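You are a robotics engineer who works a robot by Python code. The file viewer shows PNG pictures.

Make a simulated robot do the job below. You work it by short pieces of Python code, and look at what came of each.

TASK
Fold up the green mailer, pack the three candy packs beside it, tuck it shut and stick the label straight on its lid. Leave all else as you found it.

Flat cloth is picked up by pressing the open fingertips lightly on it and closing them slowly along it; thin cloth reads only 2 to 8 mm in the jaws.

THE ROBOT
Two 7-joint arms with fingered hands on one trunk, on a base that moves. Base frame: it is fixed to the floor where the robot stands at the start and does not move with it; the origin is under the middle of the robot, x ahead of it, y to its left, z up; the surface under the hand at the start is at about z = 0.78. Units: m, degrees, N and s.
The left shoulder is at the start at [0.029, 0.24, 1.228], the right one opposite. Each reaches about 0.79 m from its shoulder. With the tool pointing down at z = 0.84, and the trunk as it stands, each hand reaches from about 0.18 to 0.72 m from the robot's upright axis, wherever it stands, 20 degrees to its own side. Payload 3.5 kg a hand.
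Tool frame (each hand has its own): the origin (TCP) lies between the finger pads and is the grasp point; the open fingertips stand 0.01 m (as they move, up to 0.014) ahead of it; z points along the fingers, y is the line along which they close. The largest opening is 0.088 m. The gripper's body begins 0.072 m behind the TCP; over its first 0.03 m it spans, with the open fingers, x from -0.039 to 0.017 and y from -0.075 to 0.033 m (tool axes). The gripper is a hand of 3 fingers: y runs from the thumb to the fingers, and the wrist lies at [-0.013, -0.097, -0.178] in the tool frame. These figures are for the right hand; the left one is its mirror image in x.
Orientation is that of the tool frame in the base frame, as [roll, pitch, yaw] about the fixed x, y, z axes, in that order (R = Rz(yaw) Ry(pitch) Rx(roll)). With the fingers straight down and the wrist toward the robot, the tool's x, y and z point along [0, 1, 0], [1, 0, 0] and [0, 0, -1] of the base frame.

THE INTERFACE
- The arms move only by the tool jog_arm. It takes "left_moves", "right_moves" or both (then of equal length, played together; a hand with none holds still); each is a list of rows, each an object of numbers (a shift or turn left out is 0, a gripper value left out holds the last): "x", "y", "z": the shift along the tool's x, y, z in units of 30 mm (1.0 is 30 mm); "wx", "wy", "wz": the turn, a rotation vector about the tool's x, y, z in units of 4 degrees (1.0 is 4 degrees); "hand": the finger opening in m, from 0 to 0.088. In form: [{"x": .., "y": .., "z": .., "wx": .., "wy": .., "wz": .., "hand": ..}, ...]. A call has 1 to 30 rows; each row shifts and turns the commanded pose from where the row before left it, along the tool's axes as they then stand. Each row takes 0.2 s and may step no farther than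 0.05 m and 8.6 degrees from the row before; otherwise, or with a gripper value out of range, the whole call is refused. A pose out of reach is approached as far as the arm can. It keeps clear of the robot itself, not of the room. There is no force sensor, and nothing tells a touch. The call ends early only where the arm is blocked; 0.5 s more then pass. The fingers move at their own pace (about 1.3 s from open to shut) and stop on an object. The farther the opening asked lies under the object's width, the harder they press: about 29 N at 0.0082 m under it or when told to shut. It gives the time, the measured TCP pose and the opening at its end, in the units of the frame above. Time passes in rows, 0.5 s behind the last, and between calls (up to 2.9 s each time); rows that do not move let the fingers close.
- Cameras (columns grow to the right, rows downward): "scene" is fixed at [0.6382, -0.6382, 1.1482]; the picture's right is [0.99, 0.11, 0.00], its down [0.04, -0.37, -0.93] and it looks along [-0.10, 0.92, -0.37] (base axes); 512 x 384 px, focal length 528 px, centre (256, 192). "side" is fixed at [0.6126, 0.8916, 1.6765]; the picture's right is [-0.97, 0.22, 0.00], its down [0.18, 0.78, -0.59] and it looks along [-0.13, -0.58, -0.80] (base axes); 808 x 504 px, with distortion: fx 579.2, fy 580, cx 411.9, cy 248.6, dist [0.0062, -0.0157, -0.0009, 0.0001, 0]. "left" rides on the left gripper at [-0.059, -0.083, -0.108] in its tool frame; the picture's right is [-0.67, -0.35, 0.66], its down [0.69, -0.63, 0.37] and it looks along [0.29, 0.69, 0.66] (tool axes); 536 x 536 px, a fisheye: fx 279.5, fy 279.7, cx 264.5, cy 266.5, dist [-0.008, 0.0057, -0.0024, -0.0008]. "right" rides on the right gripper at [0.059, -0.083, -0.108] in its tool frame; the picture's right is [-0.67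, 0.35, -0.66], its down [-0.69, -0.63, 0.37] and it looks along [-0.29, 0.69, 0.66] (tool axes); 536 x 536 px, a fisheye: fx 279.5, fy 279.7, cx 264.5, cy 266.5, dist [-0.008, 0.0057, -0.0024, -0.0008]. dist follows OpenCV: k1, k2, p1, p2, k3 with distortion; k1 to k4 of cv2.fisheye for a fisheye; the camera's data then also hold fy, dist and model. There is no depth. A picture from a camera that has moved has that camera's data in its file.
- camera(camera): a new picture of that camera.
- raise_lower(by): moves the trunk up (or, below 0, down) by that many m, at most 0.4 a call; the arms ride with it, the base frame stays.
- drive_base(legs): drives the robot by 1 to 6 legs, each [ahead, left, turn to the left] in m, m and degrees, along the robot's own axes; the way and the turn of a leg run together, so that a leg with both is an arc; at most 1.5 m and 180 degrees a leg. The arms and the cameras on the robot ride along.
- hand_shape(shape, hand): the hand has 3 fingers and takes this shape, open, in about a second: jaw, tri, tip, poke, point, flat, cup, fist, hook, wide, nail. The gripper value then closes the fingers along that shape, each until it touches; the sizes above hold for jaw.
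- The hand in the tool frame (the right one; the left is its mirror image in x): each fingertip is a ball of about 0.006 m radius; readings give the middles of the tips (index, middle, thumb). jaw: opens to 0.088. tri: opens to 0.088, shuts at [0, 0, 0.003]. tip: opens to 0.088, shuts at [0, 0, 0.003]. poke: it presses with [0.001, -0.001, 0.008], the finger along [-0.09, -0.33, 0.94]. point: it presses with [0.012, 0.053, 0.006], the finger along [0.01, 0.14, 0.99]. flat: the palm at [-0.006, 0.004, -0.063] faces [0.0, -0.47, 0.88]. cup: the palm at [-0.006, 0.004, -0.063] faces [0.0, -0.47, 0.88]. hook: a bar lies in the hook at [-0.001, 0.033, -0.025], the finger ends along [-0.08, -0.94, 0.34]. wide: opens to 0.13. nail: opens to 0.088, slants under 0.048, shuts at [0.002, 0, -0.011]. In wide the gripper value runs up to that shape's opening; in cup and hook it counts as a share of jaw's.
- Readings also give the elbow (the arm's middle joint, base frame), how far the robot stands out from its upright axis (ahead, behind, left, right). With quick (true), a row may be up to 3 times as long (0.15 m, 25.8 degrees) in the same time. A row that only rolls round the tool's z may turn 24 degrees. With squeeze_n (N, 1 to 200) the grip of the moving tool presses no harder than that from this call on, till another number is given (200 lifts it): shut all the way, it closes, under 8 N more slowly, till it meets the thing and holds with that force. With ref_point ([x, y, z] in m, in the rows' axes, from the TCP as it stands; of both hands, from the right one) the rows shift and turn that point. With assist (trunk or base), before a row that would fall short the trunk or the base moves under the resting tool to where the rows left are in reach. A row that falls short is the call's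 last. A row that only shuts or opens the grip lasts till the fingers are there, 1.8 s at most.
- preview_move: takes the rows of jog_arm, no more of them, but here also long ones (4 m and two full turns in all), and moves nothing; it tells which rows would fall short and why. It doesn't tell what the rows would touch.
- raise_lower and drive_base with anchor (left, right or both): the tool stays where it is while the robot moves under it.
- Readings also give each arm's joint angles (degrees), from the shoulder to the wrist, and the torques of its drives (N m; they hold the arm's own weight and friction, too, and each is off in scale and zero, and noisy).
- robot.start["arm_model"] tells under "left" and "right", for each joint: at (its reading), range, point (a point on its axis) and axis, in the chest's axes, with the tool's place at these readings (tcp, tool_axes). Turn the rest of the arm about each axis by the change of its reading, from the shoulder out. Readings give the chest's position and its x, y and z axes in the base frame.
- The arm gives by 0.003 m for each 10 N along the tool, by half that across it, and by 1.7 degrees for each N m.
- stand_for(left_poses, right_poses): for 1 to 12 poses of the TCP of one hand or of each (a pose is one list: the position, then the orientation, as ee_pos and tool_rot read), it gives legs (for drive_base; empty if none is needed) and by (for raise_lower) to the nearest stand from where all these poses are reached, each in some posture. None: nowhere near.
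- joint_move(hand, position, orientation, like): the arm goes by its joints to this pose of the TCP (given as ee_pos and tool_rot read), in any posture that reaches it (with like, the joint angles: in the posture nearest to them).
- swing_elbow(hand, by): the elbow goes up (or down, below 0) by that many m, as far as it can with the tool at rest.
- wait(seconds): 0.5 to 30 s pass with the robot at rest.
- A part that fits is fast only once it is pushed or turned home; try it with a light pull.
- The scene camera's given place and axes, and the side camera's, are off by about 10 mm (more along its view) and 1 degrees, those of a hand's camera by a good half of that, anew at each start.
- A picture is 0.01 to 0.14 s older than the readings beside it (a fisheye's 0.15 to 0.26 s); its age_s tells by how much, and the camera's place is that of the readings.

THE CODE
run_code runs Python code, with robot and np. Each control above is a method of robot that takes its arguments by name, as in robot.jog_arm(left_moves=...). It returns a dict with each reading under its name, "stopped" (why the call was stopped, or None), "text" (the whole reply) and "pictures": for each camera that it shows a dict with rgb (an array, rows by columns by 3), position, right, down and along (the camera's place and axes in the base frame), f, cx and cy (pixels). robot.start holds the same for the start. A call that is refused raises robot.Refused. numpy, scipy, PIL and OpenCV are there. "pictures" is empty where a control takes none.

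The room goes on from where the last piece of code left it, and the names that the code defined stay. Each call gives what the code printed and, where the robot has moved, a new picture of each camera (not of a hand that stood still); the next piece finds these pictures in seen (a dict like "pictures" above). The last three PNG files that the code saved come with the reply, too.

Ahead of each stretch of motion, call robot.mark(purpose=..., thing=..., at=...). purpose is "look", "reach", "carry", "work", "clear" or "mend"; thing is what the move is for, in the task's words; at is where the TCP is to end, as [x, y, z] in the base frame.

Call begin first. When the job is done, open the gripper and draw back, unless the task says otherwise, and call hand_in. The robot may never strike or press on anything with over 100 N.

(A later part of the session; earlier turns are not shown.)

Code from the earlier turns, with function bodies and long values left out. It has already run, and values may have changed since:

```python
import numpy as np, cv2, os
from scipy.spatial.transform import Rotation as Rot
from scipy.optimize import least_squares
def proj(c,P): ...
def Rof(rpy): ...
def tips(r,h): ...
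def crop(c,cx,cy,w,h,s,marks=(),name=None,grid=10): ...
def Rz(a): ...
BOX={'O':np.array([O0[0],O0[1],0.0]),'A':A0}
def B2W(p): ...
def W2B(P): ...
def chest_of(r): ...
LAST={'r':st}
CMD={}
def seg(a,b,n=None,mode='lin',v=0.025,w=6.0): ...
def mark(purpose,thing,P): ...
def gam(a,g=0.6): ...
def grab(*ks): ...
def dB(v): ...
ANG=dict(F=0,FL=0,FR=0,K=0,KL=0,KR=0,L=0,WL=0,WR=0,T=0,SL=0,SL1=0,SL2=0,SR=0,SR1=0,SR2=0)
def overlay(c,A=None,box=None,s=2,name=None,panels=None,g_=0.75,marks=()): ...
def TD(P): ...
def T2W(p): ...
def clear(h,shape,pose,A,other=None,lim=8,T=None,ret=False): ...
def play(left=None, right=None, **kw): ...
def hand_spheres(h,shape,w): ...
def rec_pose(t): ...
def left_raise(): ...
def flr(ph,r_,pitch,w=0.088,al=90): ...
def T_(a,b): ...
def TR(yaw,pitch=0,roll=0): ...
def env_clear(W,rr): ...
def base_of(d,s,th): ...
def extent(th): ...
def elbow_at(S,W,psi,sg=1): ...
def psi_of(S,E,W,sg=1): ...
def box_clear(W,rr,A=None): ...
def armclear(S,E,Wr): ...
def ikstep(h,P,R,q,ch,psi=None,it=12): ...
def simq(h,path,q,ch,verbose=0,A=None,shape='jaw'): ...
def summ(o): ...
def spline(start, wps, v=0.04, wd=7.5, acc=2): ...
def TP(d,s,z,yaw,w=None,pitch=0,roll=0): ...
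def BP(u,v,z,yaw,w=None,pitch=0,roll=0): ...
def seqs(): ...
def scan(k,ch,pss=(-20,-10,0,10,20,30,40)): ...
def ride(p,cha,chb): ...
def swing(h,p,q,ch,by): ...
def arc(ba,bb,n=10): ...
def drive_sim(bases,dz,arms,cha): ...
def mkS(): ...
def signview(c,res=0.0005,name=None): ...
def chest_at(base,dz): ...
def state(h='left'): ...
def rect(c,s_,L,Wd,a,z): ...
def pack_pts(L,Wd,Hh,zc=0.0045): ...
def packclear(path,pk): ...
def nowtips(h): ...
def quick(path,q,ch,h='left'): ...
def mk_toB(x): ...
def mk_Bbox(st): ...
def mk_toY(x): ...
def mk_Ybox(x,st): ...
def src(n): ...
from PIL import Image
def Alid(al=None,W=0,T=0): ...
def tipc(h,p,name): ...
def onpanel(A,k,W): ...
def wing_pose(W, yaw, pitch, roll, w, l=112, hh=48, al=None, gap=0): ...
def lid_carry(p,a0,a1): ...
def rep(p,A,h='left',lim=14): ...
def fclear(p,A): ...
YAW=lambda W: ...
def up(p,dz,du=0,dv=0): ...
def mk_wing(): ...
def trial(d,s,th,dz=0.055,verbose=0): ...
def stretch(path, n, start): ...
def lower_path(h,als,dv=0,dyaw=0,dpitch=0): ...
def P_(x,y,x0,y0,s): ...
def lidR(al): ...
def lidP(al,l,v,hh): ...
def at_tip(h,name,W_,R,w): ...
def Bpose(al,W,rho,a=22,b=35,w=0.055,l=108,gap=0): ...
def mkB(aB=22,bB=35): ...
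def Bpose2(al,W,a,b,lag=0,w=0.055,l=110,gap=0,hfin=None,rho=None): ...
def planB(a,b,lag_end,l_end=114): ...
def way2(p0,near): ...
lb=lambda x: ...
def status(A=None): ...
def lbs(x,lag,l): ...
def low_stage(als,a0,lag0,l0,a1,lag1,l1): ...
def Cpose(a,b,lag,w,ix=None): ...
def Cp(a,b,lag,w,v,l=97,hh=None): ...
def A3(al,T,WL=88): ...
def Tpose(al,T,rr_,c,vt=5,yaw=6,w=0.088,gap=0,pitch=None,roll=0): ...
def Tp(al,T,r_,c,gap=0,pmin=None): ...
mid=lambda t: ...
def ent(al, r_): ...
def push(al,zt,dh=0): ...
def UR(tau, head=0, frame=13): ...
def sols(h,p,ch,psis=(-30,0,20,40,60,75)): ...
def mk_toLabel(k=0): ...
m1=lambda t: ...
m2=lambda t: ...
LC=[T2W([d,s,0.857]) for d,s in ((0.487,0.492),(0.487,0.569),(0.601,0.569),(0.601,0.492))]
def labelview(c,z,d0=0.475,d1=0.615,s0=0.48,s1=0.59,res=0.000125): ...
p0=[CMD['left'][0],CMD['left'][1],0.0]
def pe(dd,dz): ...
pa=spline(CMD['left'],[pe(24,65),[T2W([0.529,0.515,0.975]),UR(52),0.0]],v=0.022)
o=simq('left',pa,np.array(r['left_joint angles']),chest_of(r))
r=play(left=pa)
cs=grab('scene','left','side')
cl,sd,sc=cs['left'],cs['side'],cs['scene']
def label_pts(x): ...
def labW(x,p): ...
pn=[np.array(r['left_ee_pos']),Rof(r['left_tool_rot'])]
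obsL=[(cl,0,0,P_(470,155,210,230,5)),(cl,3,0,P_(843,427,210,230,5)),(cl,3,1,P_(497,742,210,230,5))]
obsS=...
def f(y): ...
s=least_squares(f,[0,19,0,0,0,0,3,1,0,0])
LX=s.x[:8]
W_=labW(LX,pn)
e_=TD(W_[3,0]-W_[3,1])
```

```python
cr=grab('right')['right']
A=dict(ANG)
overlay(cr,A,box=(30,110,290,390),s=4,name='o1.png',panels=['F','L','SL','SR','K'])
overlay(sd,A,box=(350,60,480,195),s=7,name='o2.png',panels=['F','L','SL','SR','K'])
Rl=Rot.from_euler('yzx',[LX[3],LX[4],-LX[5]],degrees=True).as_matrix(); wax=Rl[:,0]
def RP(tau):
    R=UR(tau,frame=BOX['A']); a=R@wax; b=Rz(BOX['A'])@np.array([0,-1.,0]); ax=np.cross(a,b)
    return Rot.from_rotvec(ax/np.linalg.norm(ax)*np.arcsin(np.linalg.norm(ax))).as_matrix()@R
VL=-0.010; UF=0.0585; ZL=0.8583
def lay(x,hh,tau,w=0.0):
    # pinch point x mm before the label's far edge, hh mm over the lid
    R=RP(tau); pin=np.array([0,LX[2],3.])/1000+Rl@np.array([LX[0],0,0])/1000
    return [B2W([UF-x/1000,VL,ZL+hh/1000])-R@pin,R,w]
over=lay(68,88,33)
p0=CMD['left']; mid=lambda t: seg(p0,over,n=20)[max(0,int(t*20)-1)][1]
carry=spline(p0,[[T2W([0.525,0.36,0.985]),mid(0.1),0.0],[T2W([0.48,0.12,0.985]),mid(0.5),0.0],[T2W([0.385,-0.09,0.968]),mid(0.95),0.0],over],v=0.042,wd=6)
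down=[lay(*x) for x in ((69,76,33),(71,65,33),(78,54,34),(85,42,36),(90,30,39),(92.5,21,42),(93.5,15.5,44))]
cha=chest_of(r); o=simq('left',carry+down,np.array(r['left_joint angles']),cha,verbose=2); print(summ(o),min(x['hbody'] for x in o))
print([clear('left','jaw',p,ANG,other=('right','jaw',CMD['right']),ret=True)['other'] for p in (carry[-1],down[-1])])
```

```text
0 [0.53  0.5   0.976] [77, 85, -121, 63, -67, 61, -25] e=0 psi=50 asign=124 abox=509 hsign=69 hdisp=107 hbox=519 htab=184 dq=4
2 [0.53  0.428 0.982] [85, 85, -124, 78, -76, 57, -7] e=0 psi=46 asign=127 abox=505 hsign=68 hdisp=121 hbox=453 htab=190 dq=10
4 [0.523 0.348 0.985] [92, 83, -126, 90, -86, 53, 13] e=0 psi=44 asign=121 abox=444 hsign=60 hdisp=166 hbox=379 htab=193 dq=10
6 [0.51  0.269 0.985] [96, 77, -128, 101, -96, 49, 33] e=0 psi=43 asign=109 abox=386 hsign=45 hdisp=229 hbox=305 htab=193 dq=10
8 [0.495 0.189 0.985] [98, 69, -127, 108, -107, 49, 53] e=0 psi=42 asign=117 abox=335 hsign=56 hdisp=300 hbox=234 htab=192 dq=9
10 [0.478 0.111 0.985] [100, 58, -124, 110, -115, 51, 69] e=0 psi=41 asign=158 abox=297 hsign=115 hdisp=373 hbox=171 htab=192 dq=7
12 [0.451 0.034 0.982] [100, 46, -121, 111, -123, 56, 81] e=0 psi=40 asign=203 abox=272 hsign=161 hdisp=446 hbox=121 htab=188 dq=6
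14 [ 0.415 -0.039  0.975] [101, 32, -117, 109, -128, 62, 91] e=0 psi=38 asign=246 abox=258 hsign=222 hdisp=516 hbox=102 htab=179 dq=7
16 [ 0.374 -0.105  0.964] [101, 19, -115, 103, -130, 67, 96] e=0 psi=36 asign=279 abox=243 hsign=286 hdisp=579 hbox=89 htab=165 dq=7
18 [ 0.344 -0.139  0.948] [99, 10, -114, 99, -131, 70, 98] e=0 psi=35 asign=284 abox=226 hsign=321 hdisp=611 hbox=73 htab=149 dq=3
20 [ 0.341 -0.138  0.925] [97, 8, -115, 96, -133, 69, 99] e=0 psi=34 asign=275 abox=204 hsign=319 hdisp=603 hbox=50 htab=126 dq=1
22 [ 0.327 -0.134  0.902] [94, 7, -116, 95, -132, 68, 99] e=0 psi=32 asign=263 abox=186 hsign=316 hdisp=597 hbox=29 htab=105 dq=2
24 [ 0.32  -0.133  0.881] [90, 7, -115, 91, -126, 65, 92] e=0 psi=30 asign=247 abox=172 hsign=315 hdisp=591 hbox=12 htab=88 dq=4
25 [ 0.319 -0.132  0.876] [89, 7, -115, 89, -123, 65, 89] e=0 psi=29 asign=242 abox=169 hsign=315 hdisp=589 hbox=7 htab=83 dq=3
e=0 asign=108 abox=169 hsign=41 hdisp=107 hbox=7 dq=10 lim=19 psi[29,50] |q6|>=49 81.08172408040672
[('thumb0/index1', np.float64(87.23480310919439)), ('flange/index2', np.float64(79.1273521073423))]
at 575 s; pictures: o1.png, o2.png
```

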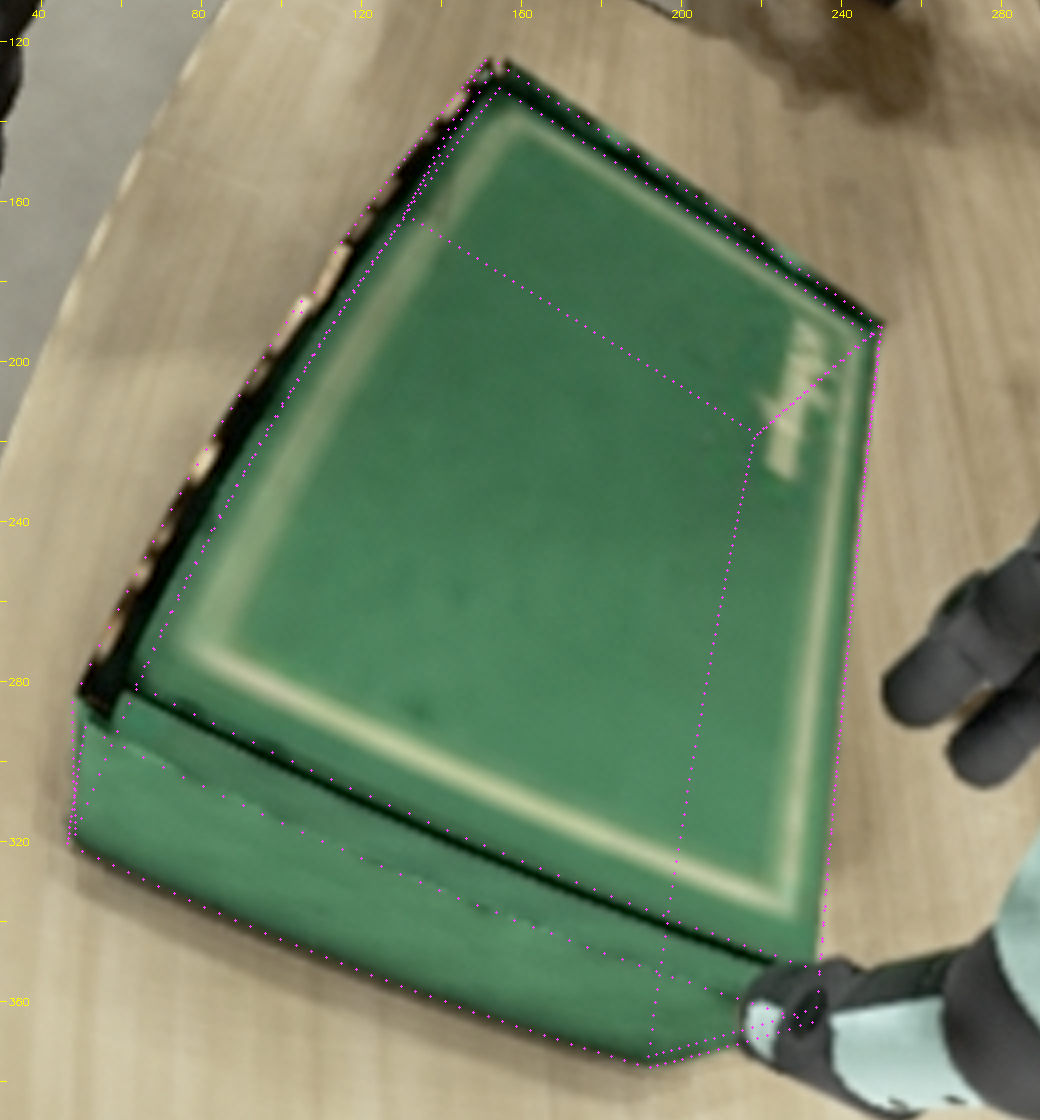

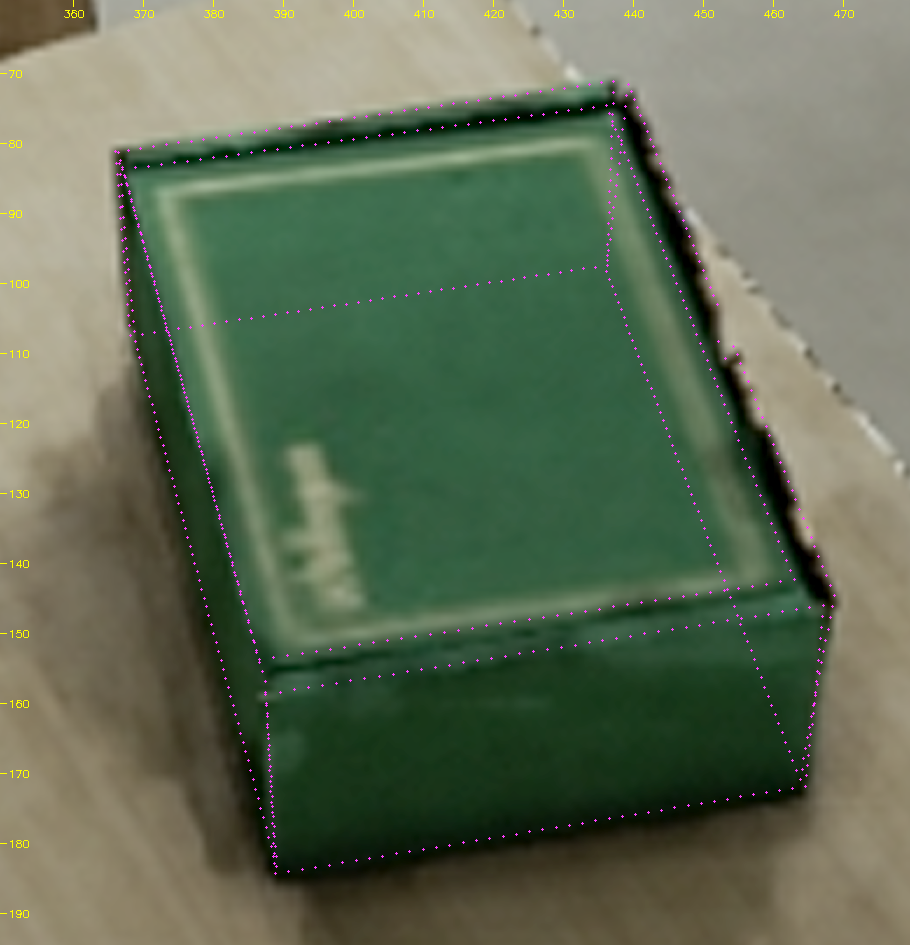

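```python
VL=-0.017
over=lay(68,88,33); mid=lambda t: seg(p0,over,n=20)[max(0,int(t*20)-1)][1]
carry=spline(p0,[[T2W([0.53,0.36,0.985]),mid(0.1),0.0],[T2W([0.49,0.13,0.985]),mid(0.5),0.0],[T2W([0.385,-0.095,0.968]),mid(0.95),0.0],over],v=0.040,wd=6)
o=simq('left',carry,np.array(r['left_joint angles']),cha); print(summ(o)); assert min(x['hsign'] for x in o)>35
mark('carry','label',lay(93.5,15.5,44)[0])
r=play(left=carry)
cs=grab('scene','left','side','right'); cl,sd,sc,cr=cs['left'],cs['side'],cs['scene'],cs['right']
pn=[np.array(r['left_ee_pos']),Rof(r['left_tool_rot'])]; W_=labW(LX,pn); mk_=list(W_.reshape(-1,3))
Image.fromarray(gam(crop(cl,310,330,200,200,5,mk_,grid=10),0.9)).save('o1.png')
Image.fromarray(gam(crop(cr,190,170,240,240,4,mk_,grid=20),0.9)).save('o2.png')
Image.fromarray(gam(crop(sc,120,190,160,160,6,mk_,grid=10),0.9)).save('o3.png')
```

```text
e=0 asign=109 abox=226 hsign=48 hdisp=107 hbox=73 dq=10 lim=19 psi[35,50] |q6|>=48
t 579.1 stopped None base [-0.0268, -0.0229, -2.2]
  left B [-0.0108 -0.0166  0.9472] [-123.0, 4.3, -92.5] w 0.0004 jaw q [96.1, 10.8, -110.3, 98.0, -134.5, 74.7, 95.2] elb [-0.0744  0.1849  1.3003]
  right B [ 0.0208 -0.1368  0.9534] [173.9, 0.1, 158.7] w 0.0397 jaw q [46.5, 60.5, -63.1, 103.8, 101.1, -43.7, -19.6] elb [-0.2052 -0.4456  1.1969]
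  err left [ 1.4 -1.6 -0.5] [ 0.   0.1 -0.2] tipsB [[-0.0118, -0.0106, 0.942], [-0.0116, -0.0255, 0.942], [-0.0076, -0.0179, 0.9481]]
at 579 s; pictures: scene, left, side, o1.png, o2.png, o3.png
```

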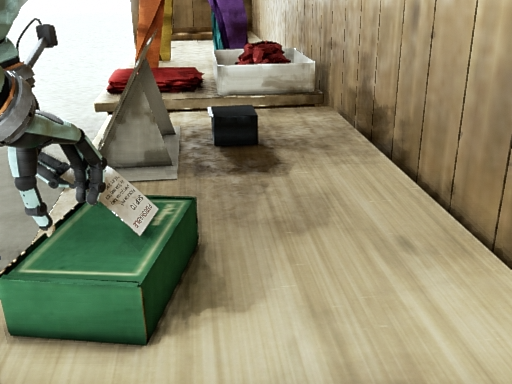

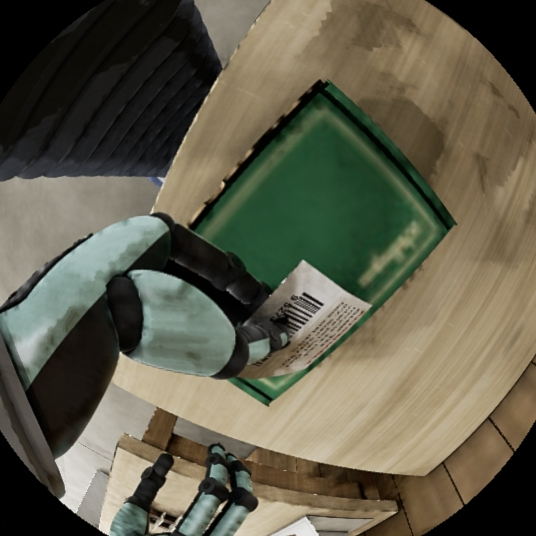

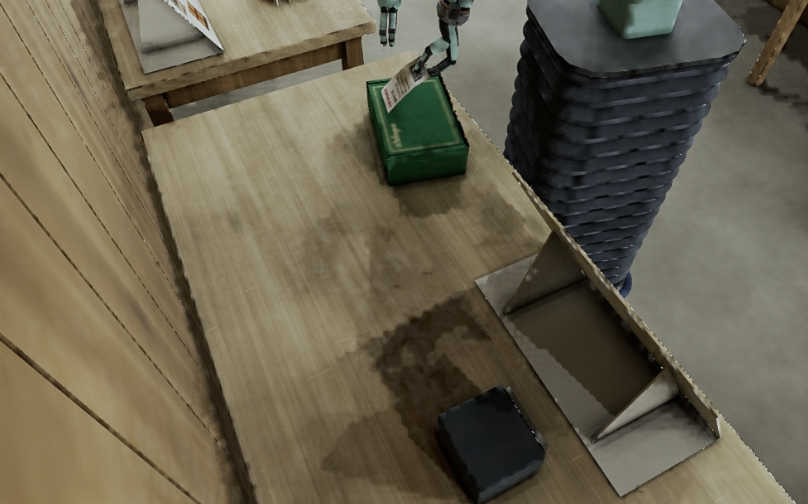

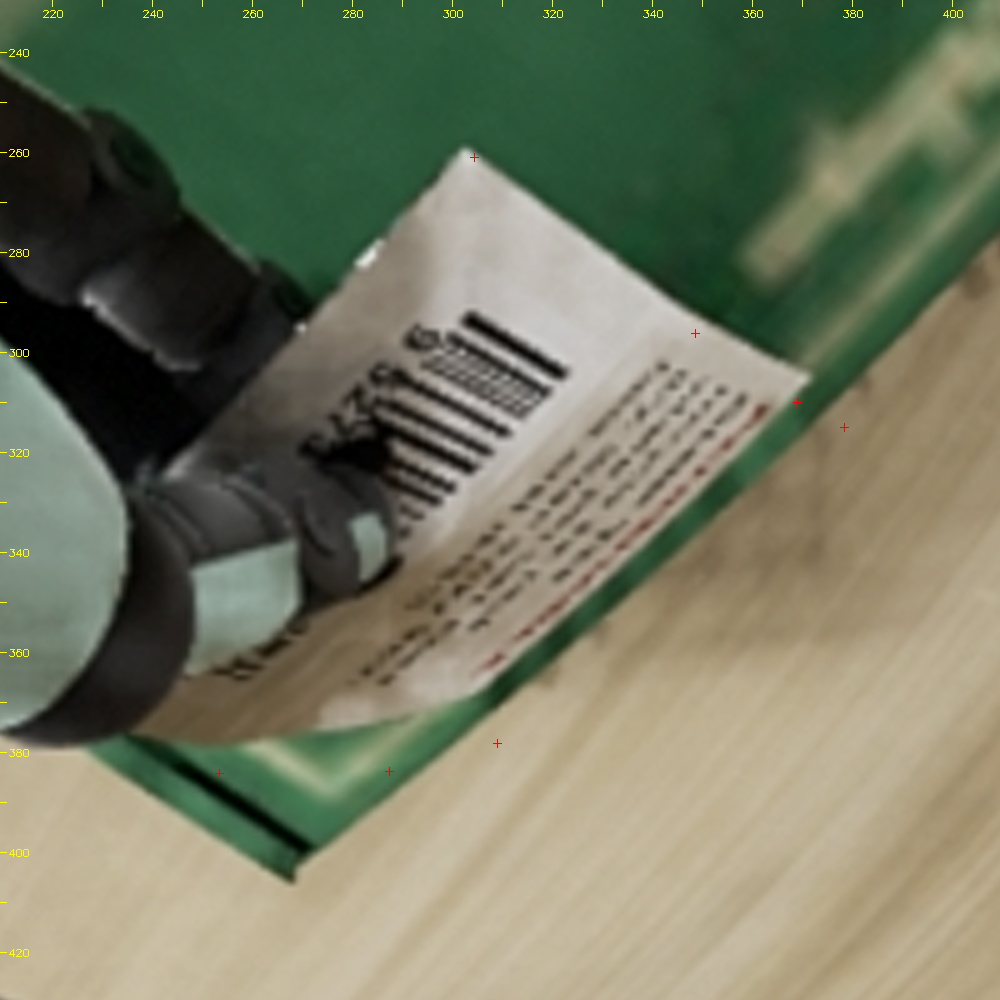

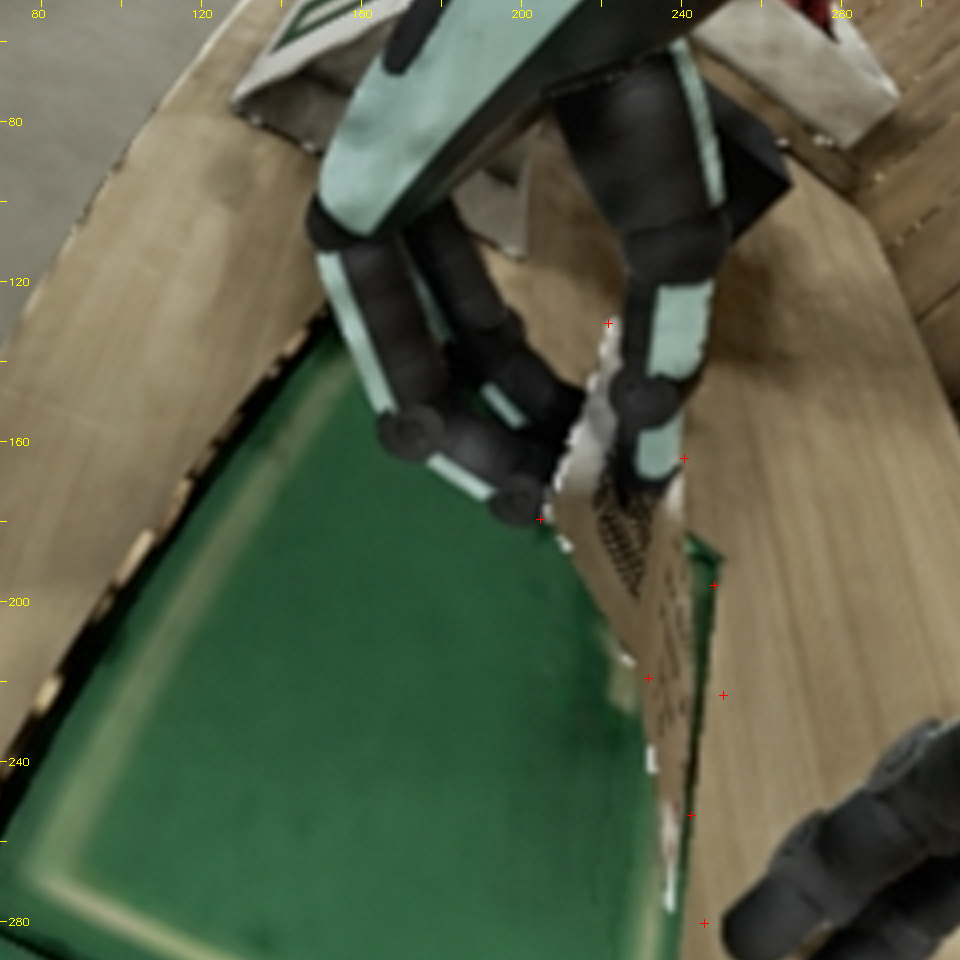

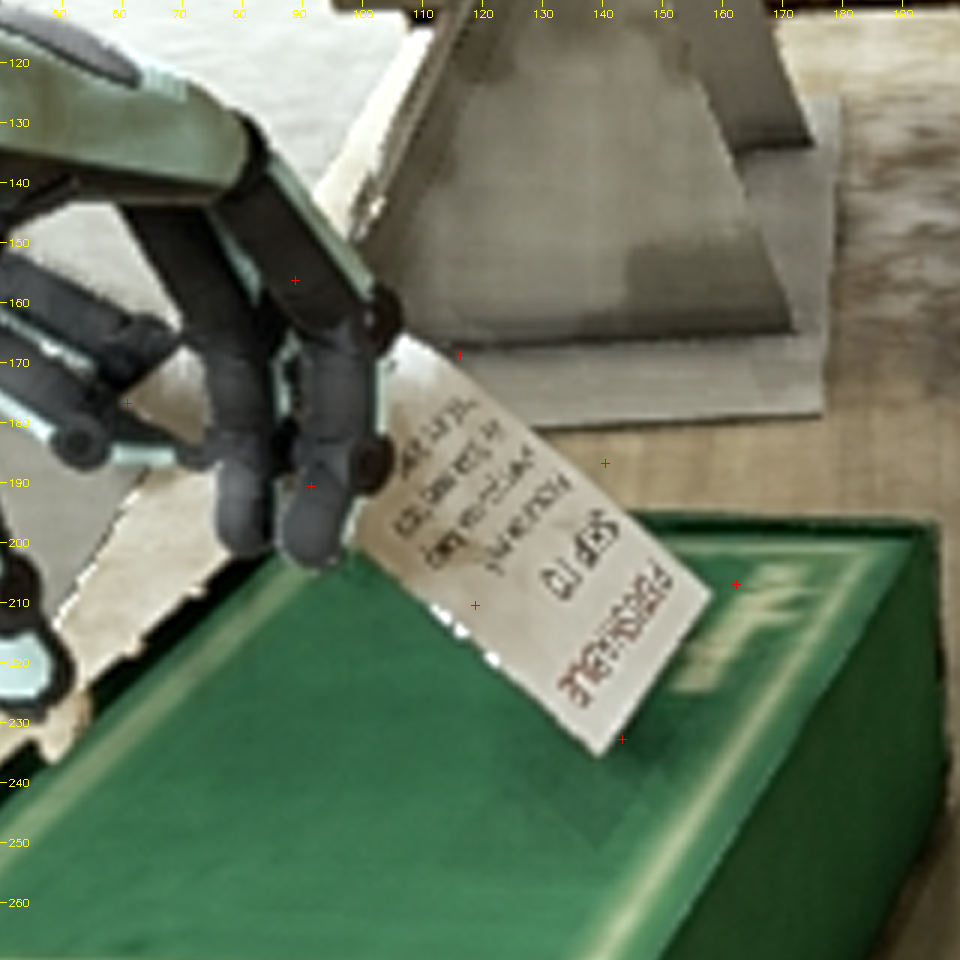

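```python
obsA=[(0,cl,0,0,P_(465,148,210,230,5)),(0,cl,3,0,P_(812,378,210,230,5)),(0,cl,3,1,P_(478,693,210,230,5)),
(1,cr,0,0,P_(613,318,70,50,4)),(1,cr,0,1,P_(545,513,70,50,4)),(1,cr,1,1,P_(632,664,70,50,4)),(1,cr,3,1,P_(671,909,70,50,4)),
(2,sc,3,0,P_(712,593,40,110,6)),(2,sc,3,1,P_(599,757,40,110,6)),(2,sc,1,0,P_(405,335,40,110,6))]
def f(y):
    W_=labW(y[:8],pn); off=y[8:].reshape(3,2); e=[proj(c,W_[j,k])+off[i]-px for i,c,j,k,px in obsA]
    return np.r_[np.concatenate(e),y[2]*0.7,y[8:]*0.4]
s=least_squares(f,np.r_[LX,np.zeros(6)]); LX2=s.x[:8]; print(np.round(s.x,1),np.round(s.fun,1))
W_=labW(LX2,pn); B_=W2B(W_.reshape(-1,3)); print(np.round(B_,4))
e_=B_[6]-B_[7]; print('far edge: heading',np.degrees(np.arctan2(-e_[0],e_[1])),'roll',np.degrees(np.arcsin(e_[2]/0.076)))
Image.fromarray(gam(crop(sd,415,100,130,130,7,list(W_.reshape(-1,3)),grid=10),0.8)).save('o1.png')
```

```text
[ 0.3 19.   0.6 -0.2 -4.  -2.9 15.3 -0.  -2.9  0.9  0.   0.  -3.1 -1.1] [-0.2  0.   0.9 -0.5 -0.3  0.3 -0.4 -2.  -0.1 -0.5 -0.   2.2  0.4  0.2 -2.4 -0.9 -1.6 -1.3  4.5  2.3  0.4 -1.2  0.4  0.   0.  -1.2 -0.4]
[[-0.0257  0.0208  0.9553]
 [-0.0243 -0.0552  0.954 ]
 [ 0.0072  0.0217  0.9363]
 [ 0.0086 -0.0543  0.9349]
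 [ 0.0339  0.0226  0.9092]
 [ 0.0353 -0.0534  0.9079]
 [ 0.0606  0.0236  0.8822]
 [ 0.062  -0.0524  0.8809]]
far edge: heading 1.0317391758618228 roll 0.9853712635830518
at 579 s; pictures: o1.png
```

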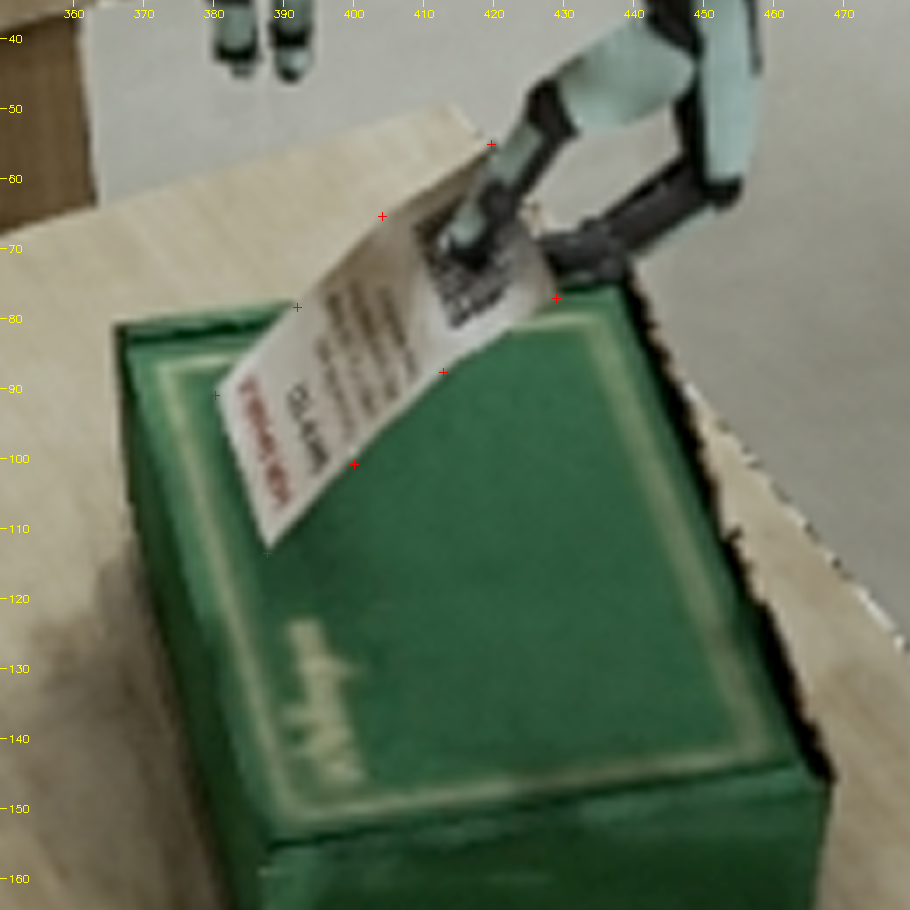

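```python
cs=grab('scene','side','left','right')
for k in cs: 
    print(k,cs[k]['rgb'].shape)
im=np.zeros((1080,1400,3),np.uint8)
im[:384,:512]=cs['scene']['rgb']; im[:504,560:560+808]=cs['side']['rgb']; im[530:530+536,:536]=cs['left']['rgb']; im[530:530+536,560:560+536]=cs['right']['rgb']
Image.fromarray(im).save('all.png')
```

```text
scene (384, 512, 3)
side (504, 808, 3)
left (536, 536, 3)
right (536, 536, 3)
at 579 s; pictures: all.png
```

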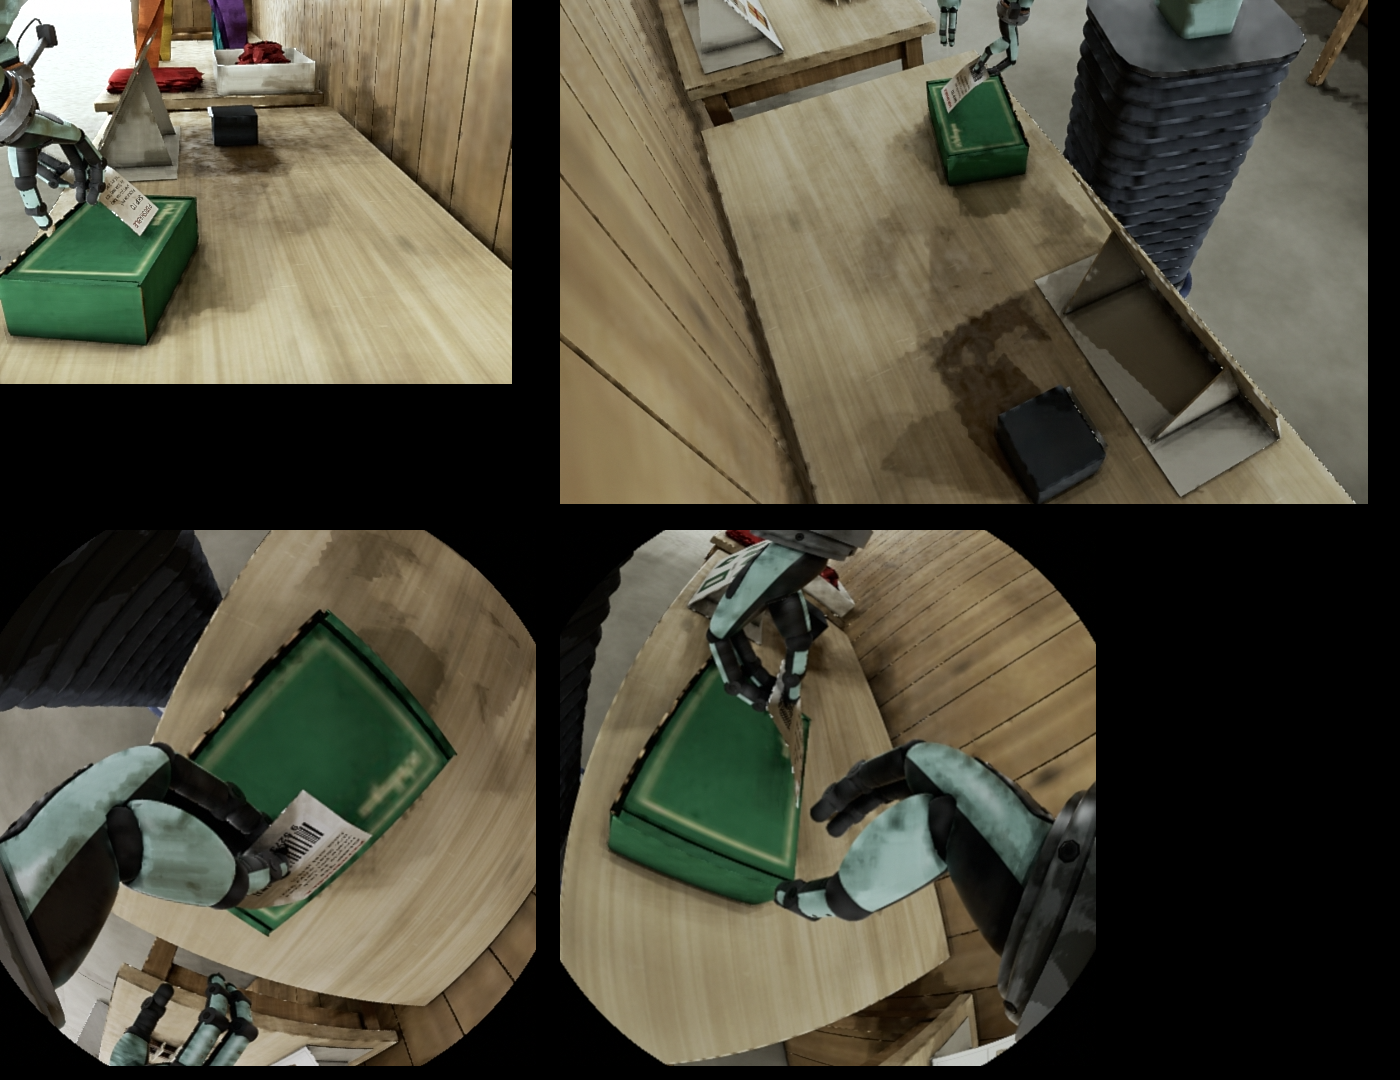

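```python
r=LAST['r']
pl=[np.array(r['left_ee_pos']),Rof(r['left_tool_rot']),0.0]
print('meas',np.round(W2B(pl[0]),4),'cmd',np.round(W2B(CMD['left'][0]),4))
Lw=labW(LX2,pl); print(np.round(W2B(Lw.reshape(-1,3))*1000,1))
ims=[crop(cs['scene'],125,200,160,130,5,marks=Lw.reshape(-1,3)),crop(cs['side'],410,90,160,130,5,marks=Lw.reshape(-1,3))]
Image.fromarray(np.hstack(ims)).save('a.png')
print(Rl,wax)
def lay2(x,hh,tau,w=0.0,yaw=-1.0,du=0.0,dv=0.0):
    R=Rz(yaw)@RP(tau); pin=np.array([0,LX2[2],3.])/1000+Rl@np.array([LX2[0],0,0])/1000
    return [B2W([UF-x/1000+du,VL+dv,ZL+hh/1000])-R@pin,R,w]
for a in [(68,88,33),(69,76,33),(71,65,33)]:
    p=lay2(*a); print(a,np.round(W2B(p[0]),4)); print(np.round(W2B(labW(LX2,p).reshape(-1,3))*1000,1)[[0,1,6,7]])
```

```text
meas [-0.0108 -0.0166  0.9472] cmd [-0.0121 -0.0149  0.9477]
[[-25.7  20.8 955.3]
 [-24.3 -55.2 954. ]
 [  7.2  21.7 936.3]
 [  8.6 -54.3 934.9]
 [ 33.9  22.6 909.2]
 [ 35.3 -53.4 907.9]
 [ 60.6  23.6 882.2]
 [ 62.  -52.4 880.9]]
[[ 0.9967  0.0808  0.0128]
 [-0.0778  0.9847 -0.1557]
 [-0.0252  0.1542  0.9877]] [ 0.9967 -0.0778 -0.0252]
(68, 88, 33) [-0.0117 -0.0168  0.9484]
[[-25.9  20.8 956.6]
 [-26.  -55.2 955. ]
 [ 60.4  22.3 883.6]
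 [ 60.3 -53.7 881.9]]
(69, 76, 33) [-0.0127 -0.0168  0.9364]
[[-26.9  20.8 944.6]
 [-27.  -55.2 943. ]
 [ 59.4  22.3 871.6]
 [ 59.3 -53.7 869.9]]
(71, 65, 33) [-0.0147 -0.0168  0.9254]
[[-28.9  20.8 933.6]
 [-29.  -55.2 932. ]
 [ 57.4  22.3 860.6]
 [ 57.3 -53.7 858.9]]
at 579 s; pictures: a.png
```

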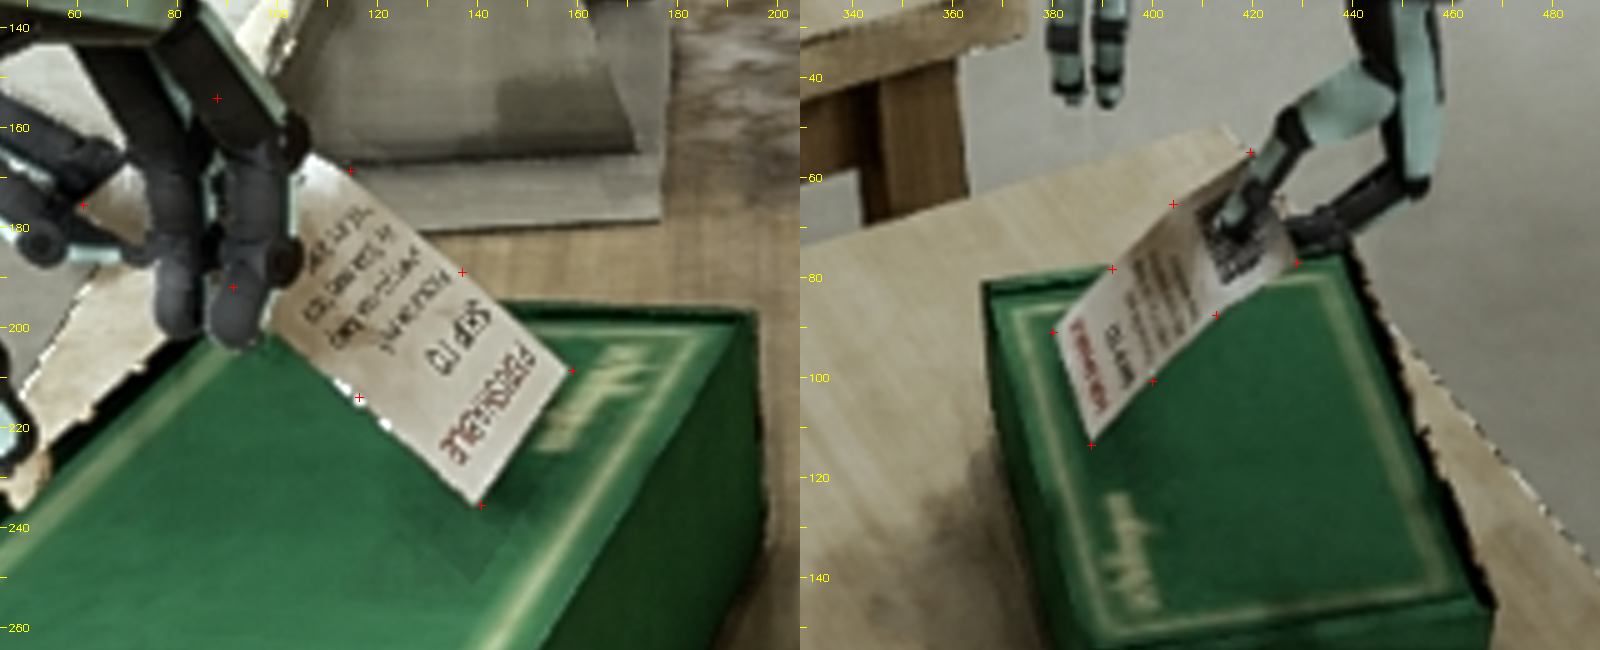

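```python
dR=pl[1]@CMD['left'][1].T; dP=pl[0]-CMD['left'][0]
print('rot err',np.degrees(Rot.from_matrix(dR).as_rotvec())@Rz(BOX['A']))
R02=Rot.from_euler('yzx',[LX2[3],LX2[4],-LX2[5]],degrees=True).as_matrix(); wax2=R02@[1,0,0]
def RP2(tau):
    R=UR(tau,frame=BOX['A']); a=R@wax2; b=Rz(BOX['A'])@np.array([0,-1.,0]); ax=np.cross(a,b)
    return Rot.from_rotvec(ax/np.linalg.norm(ax)*np.arcsin(np.linalg.norm(ax))).as_matrix()@R
def lay2(x,hh,tau,w=0.0):
    R=RP2(tau); pin=np.array([0,LX2[2],3.])/1000+R02@np.array([LX2[0],0,0])/1000
    return [B2W([UF-x/1000,VL,ZL+hh/1000])-R@pin-dP*0.7,dR.T@R,w]
wl=[lay2(*a) for a in [(69.5,76,33),(71,65,33),(78,54,34),(85,42,36),(90,30,39),(92.5,21,42),(93.5,16,44)]]
ch=chest_of(r)
for p in wl:
    pm=[p[0]+dP,dR@p[1],0.0]
    print(np.round(W2B(p[0]),4),np.round(W2B(labW(LX2,pm).reshape(-1,3))*1000,1)[[0,1,2,3,6,7]].tolist(),clear('left','jaw',p,ANG))
o=simq('left',wl,np.array(r['left_joint angles']),ch,verbose=1,A=ANG)
# right press poses
for yaw in (70,80,90):
  for pitch in (0,6):
    p=BP(0.040,VL,ZL+0.0087,yaw,0.04,pitch,0)
    o=simq('right',seg(CMD['right'],up(p,0.04),n=4)+[p],np.array(r['right_joint angles']),ch,A=ANG)
    print(yaw,pitch,summ(o),np.round(o[-1]['q']),clear('right','jaw',p,ANG,other=('left','jaw',wl[-1]),ret=True)['other'],[np.round(W2B(tipc('right',p,n))*1000,1).tolist() for n in ('index','middle','thumb')] if 0 else '')
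print(np.unique([x[:-1] for x in hand_spheres('right','jaw',0.04)[0]]))
print(r['right_fingertips'],r['left_fingertips'])
```

```text
rot err [-0.2303 -0.0434  0.0771]
[-0.0142 -0.0156  0.9368] [[-27.0, 20.5, 943.7], [-27.0, -55.5, 943.7], [5.8, 20.5, 924.6], [5.8, -55.5, 924.6], [59.2, 20.5, 870.5], [59.2, -55.5, 870.5]] 
[-0.0157 -0.0156  0.9258] [[-28.5, 20.5, 932.7], [-28.5, -55.5, 932.7], [4.3, 20.5, 913.6], [4.3, -55.5, 913.6], [57.7, 20.5, 859.5], [57.7, -55.5, 859.5]] 
[-0.0226 -0.0156  0.9148] [[-35.4, 20.5, 922.0], [-35.4, -55.5, 922.0], [-2.8, 20.5, 902.3], [-2.8, -55.5, 902.3], [49.6, 20.5, 847.3], [49.6, -55.5, 847.3]] 
[-0.0296 -0.0156  0.9029] [[-42.0, 20.5, 910.5], [-42.0, -55.5, 910.5], [-10.2, 20.5, 889.8], [-10.2, -55.5, 889.8], [40.3, 20.5, 832.9], [40.3, -55.5, 832.9]] 
[-0.0344 -0.0156  0.891 ] [[-46.4, 20.5, 899.3], [-46.4, -55.5, 899.3], [-15.8, 20.5, 876.9], [-15.8, -55.5, 876.9], [31.7, 20.5, 817.6], [31.7, -55.5, 817.6]] 
[-0.0368 -0.0156  0.8821] [[-48.3, 20.5, 891.1], [-48.3, -55.5, 891.1], [-18.9, 20.5, 867.2], [-18.9, -55.5, 867.2], [25.4, 20.5, 805.4], [25.4, -55.5, 805.4]] 
[-0.0377 -0.0156  0.8772] [[-48.9, 20.5, 886.6], [-48.9, -55.5, 886.6], [-20.3, 20.5, 861.6], [-20.3, -55.5, 861.6], [21.8, 20.5, 798.4], [21.8, -55.5, 798.4]] L:middle0=7
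0 [ 0.34  -0.146  0.937] [94, 11, -111, 98, -136, 73, 96] e=0 psi=29 asign=266 abox=216 hsign=324 hdisp=611 hbox=62 htab=138 dq=2
1 [ 0.339 -0.145  0.926] [93, 10, -112, 97, -137, 73, 96] e=0 psi=29 asign=261 abox=205 hsign=323 hdisp=607 hbox=51 htab=127 dq=1
2 [ 0.332 -0.143  0.915] [92, 9, -112, 96, -137, 72, 97] e=0 psi=28 asign=256 abox=197 hsign=322 hdisp=604 hbox=41 htab=117 dq=1
3 [ 0.325 -0.142  0.903] [90, 9, -112, 95, -136, 71, 96] e=0 psi=27 asign=248 abox=188 hsign=320 hdisp=601 hbox=31 htab=106 dq=2
4 [ 0.32  -0.141  0.891] [88, 9, -112, 93, -134, 70, 93] e=0 psi=26 asign=240 abox=180 hsign=320 hdisp=598 hbox=21 htab=96 dq=3
5 [ 0.318 -0.14   0.882] [87, 9, -112, 91, -130, 68, 89] e=0 psi=24 asign=232 abox=174 hsign=320 hdisp=595 hbox=13 htab=89 dq=4
6 [ 0.317 -0.14   0.877] [86, 9, -111, 90, -128, 68, 87] e=0 psi=24 asign=228 abox=171 hsign=320 hdisp=594 hbox=8 htab=84 dq=3
70 0 e=0 asign=461 abox=145 hsign=380 hdisp=605 hbox=1 dq=7 lim=43 psi[-11,-4] |q6|>=44 [ 52.  33. -73.  82.  83. -44.  -6.] ('cam/flange', np.float64(3.4879276406753013)) 
70 6 e=0 asign=476 abox=135 hsign=382 hdisp=609 hbox=-2 dq=7 lim=43 psi[-13,-4] |q6|>=38 [ 49.  35. -70.  83.  85. -38. -14.] ('cam/flange', np.float64(13.839403491941551)) 
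80 0 e=0 asign=466 abox=145 hsign=377 hdisp=605 hbox=1 dq=7 lim=44 psi[-12,-4] |q6|>=46 [ 53.  32. -71.  78.  96. -49. -24.] ('cam/flange', np.float64(19.48777143348468)) 
80 6 e=0 asign=483 abox=135 hsign=380 hdisp=608 hbox=-2 dq=7 lim=44 psi[-14,-5] |q6|>=45 [ 49.  33. -68.  78. 101. -45. -33.] ('cam/flange', np.float64(30.256812127032504)) 
90 0 e=0 asign=469 abox=144 hsign=376 hdisp=604 hbox=1 dq=8 lim=45 psi[-13,-5] |q6|>=47 [ 54.  30. -69.  72. 107. -56. -39.] ('cam/flange', np.float64(36.91510615885582)) 
90 6 e=0 asign=487 abox=134 hsign=379 hdisp=607 hbox=-2 dq=8 lim=45 psi[-16,-5] |q6|>=46 [ 50.  30. -66.  71. 112. -54. -47.] ('cam/flange', np.float64(47.9991130251656)) 
['ca' 'flang' 'index' 'middle' 'pal' 'thumb' 'wris']
[[0.0047, 0.0256, 0.0032], [-0.009, 0.0263, 0.0032], [0.0004, -0.0267, 0.0031]] [[-0.0056, 0.0053, 0.0021], [0.0093, 0.0042, 0.0019], [0.0012, -0.0026, 0.0021]]
at 579 s; pictures: none, as the robot has not moved
```

```python
pth=spline(CMD['left'],wl[:4],v=0.009,wd=3)
print(len(pth))
mark('carry','label',wl[3][0])
r=play(left=pth)
print(r['stopped'],r['left_opening'] if 'left_opening' in r else [k for k in r if 'left' in k])
pl=[np.array(r['left_ee_pos']),Rof(r['left_tool_rot']),0.0]
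print('meas',np.round(W2B(pl[0]),4),'cmd',np.round(W2B(CMD['left'][0]),4))
cs=grab('scene','side','left','right')
Lw=labW(LX2,pl)[:2].reshape(-1,3)
tg=np.array([B2W([UF-k*0.038,VL+s*0.038,ZL]) for k in range(4) for s in (1,-1)])
ims=[crop(cs['scene'],115,215,160,130,5,marks=list(Lw)+list(tg)),crop(cs['side'],415,100,160,130,5,marks=list(Lw)+list(tg))]
Image.fromarray(np.hstack(ims)).save('a.png')
```

```text
7
t 581.5 stopped None base [-0.0268, -0.0229, -2.2]
  left B [-0.028  -0.0152  0.9035] [-126.2, 3.1, -93.6] w 0.0007 jaw q [91.2, 9.0, -112.8, 95.8, -135.6, 70.5, 96.7] elb [-0.0769  0.1837  1.2719]
  right B [ 0.0208 -0.1369  0.9534] [173.9, 0.1, 158.7] w 0.0397 jaw q [46.6, 60.7, -63.0, 104.1, 101.2, -43.8, -19.3] elb [-0.2021 -0.4459  1.1951]
  err left [1.5 0.4 0.6] [-0.1  0.  -0.4] tipsB [[-0.0288, -0.011, 0.8998], [-0.0293, -0.0242, 0.8985], [-0.0245, -0.0163, 0.9056]]
None ['left_ee_pos', 'left_tool_rot', 'left_gripper_width', 'left_shape', 'left_fingertips', 'left_joint angles', 'left_joint torques', 'left_elbow', "left joints allow a turn about the tool's z of", 'trunk travel left (down, up)']
meas [-0.028  -0.0152  0.9035] cmd [-0.0296 -0.0156  0.9029]
at 582 s; pictures: scene, left, side, a.png
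```

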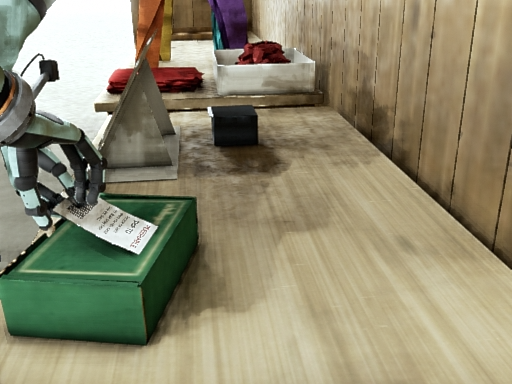

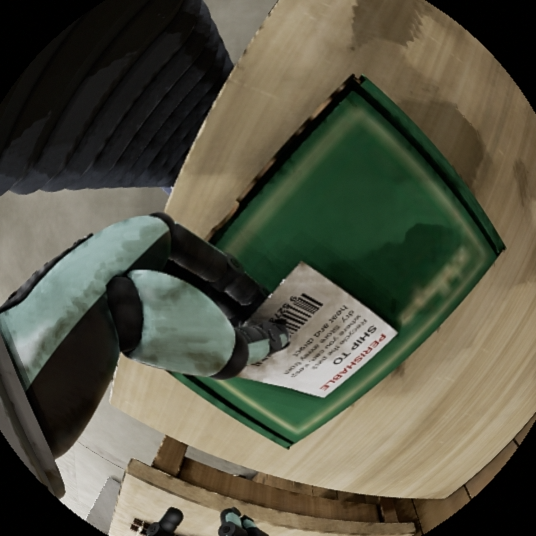

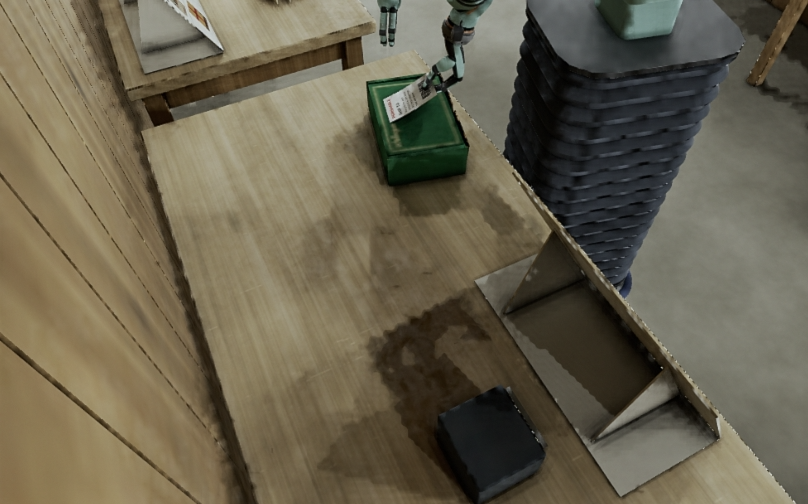

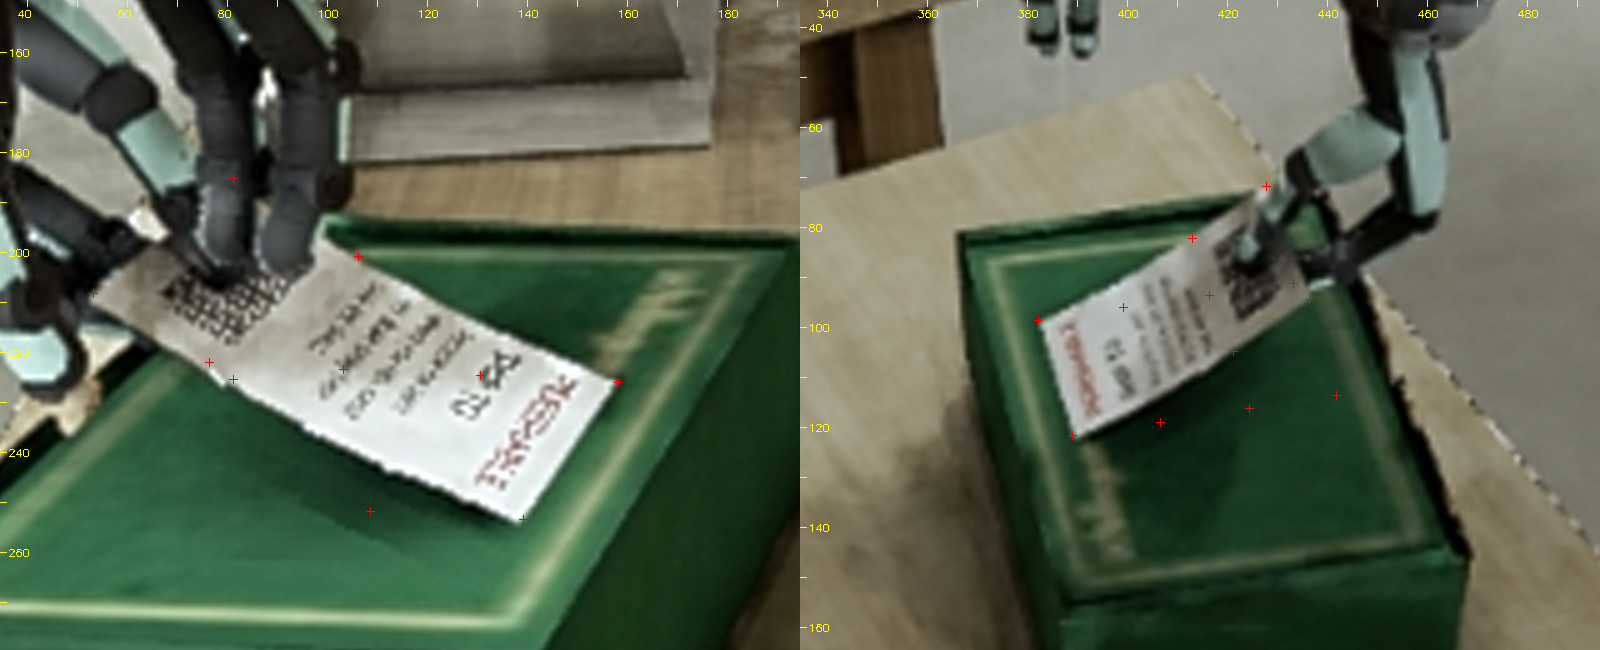

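```python
pL=spline(CMD['left'],wl[4:],v=0.006,wd=2.5)
pr=BP(0.0395,VL,ZL+0.0087,90,0.044,0,0)
hov=up(pr,0.018)
pR=spline(CMD['right'],[BP(0.040,-0.065,0.925,84,0.044,2,0),hov],v=0.022,wd=4)
print(len(pL),len(pR))
pL2=pL+[pL[-1]]*(len(pR)-len(pL))
print([ (clear('right','jaw',b,ANG,other=('left','jaw',a),ret=True)['other'][1]).round() for a,b in zip(pL2,pR)])
print(summ(simq('right',pR,np.array(r['right_joint angles']),chest_of(r),A=ANG)))
```

```text
6 8
[np.float64(82.0), np.float64(78.0), np.float64(74.0), np.float64(66.0), np.float64(59.0), np.float64(45.0), np.float64(36.0), np.float64(32.0)]
e=0 asign=469 abox=162 hsign=377 hdisp=604 hbox=19 dq=5 lim=42 psi[-12,-3] |q6|>=45
at 582 s; pictures: none, as the robot has not moved
```

```python
mark('carry','label',wl[-1][0])
r=play(left=pL,right=pR)
pl=[np.array(r['left_ee_pos']),Rof(r['left_tool_rot']),0.0]
tauR0=np.array(r['right_joint torques']); tauL0=np.array(r['left_joint torques'])
cs=grab('scene','side','left','right')
Lw=labW(LX2,pl)[:2].reshape(-1,3)
ims=[crop(cs['scene'],105,225,160,130,5,marks=list(Lw)+list(tg)),crop(cs['side'],415,100,160,130,5,marks=list(Lw)+list(tg))]
Image.fromarray(np.hstack(ims)).save('a.png')
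ims=[]
for k in ('left','right'):
    c0=proj(cs[k],B2W([0.0,VL,ZL])); ims.append(crop(cs[k],c0[0],c0[1],260,260,3,marks=list(Lw)+list(tg),grid=20))
Image.fromarray(np.hstack(ims)).save('b.png')
```

```text
t 584.1 stopped None base [-0.0268, -0.0229, -2.2]
  left B [-0.0387 -0.0165  0.8766] [-134.0, 3.0, -94.1] w 0.0007 jaw q [86.9, 8.7, -111.4, 90.5, -127.6, 67.6, 88.0] elb [-0.0789  0.1896  1.2499]
  right B [ 0.0412 -0.0165  0.8853] [179.8, -0.3, 178.5] w 0.0433 jaw q [54.7, 32.0, -69.0, 76.7, 107.0, -56.8, -34.7] elb [-0.1334 -0.3206  1.145 ]
  err left [-1.  -0.9 -0.6] [ 0.1 -0.  -0.1] tipsB [[-0.04, -0.0124, 0.8731], [-0.0407, -0.0255, 0.8718], [-0.0349, -0.0177, 0.8782]]
  err right [1.7 0.5 0.3] [-0.2  0.3  0.1] tipsB [[0.0367, 0.0105, 0.8825], [0.0499, 0.0119, 0.8826], [0.041, -0.0459, 0.8823]]
at 584 s; pictures: scene, right, left, side, a.png, b.png
```

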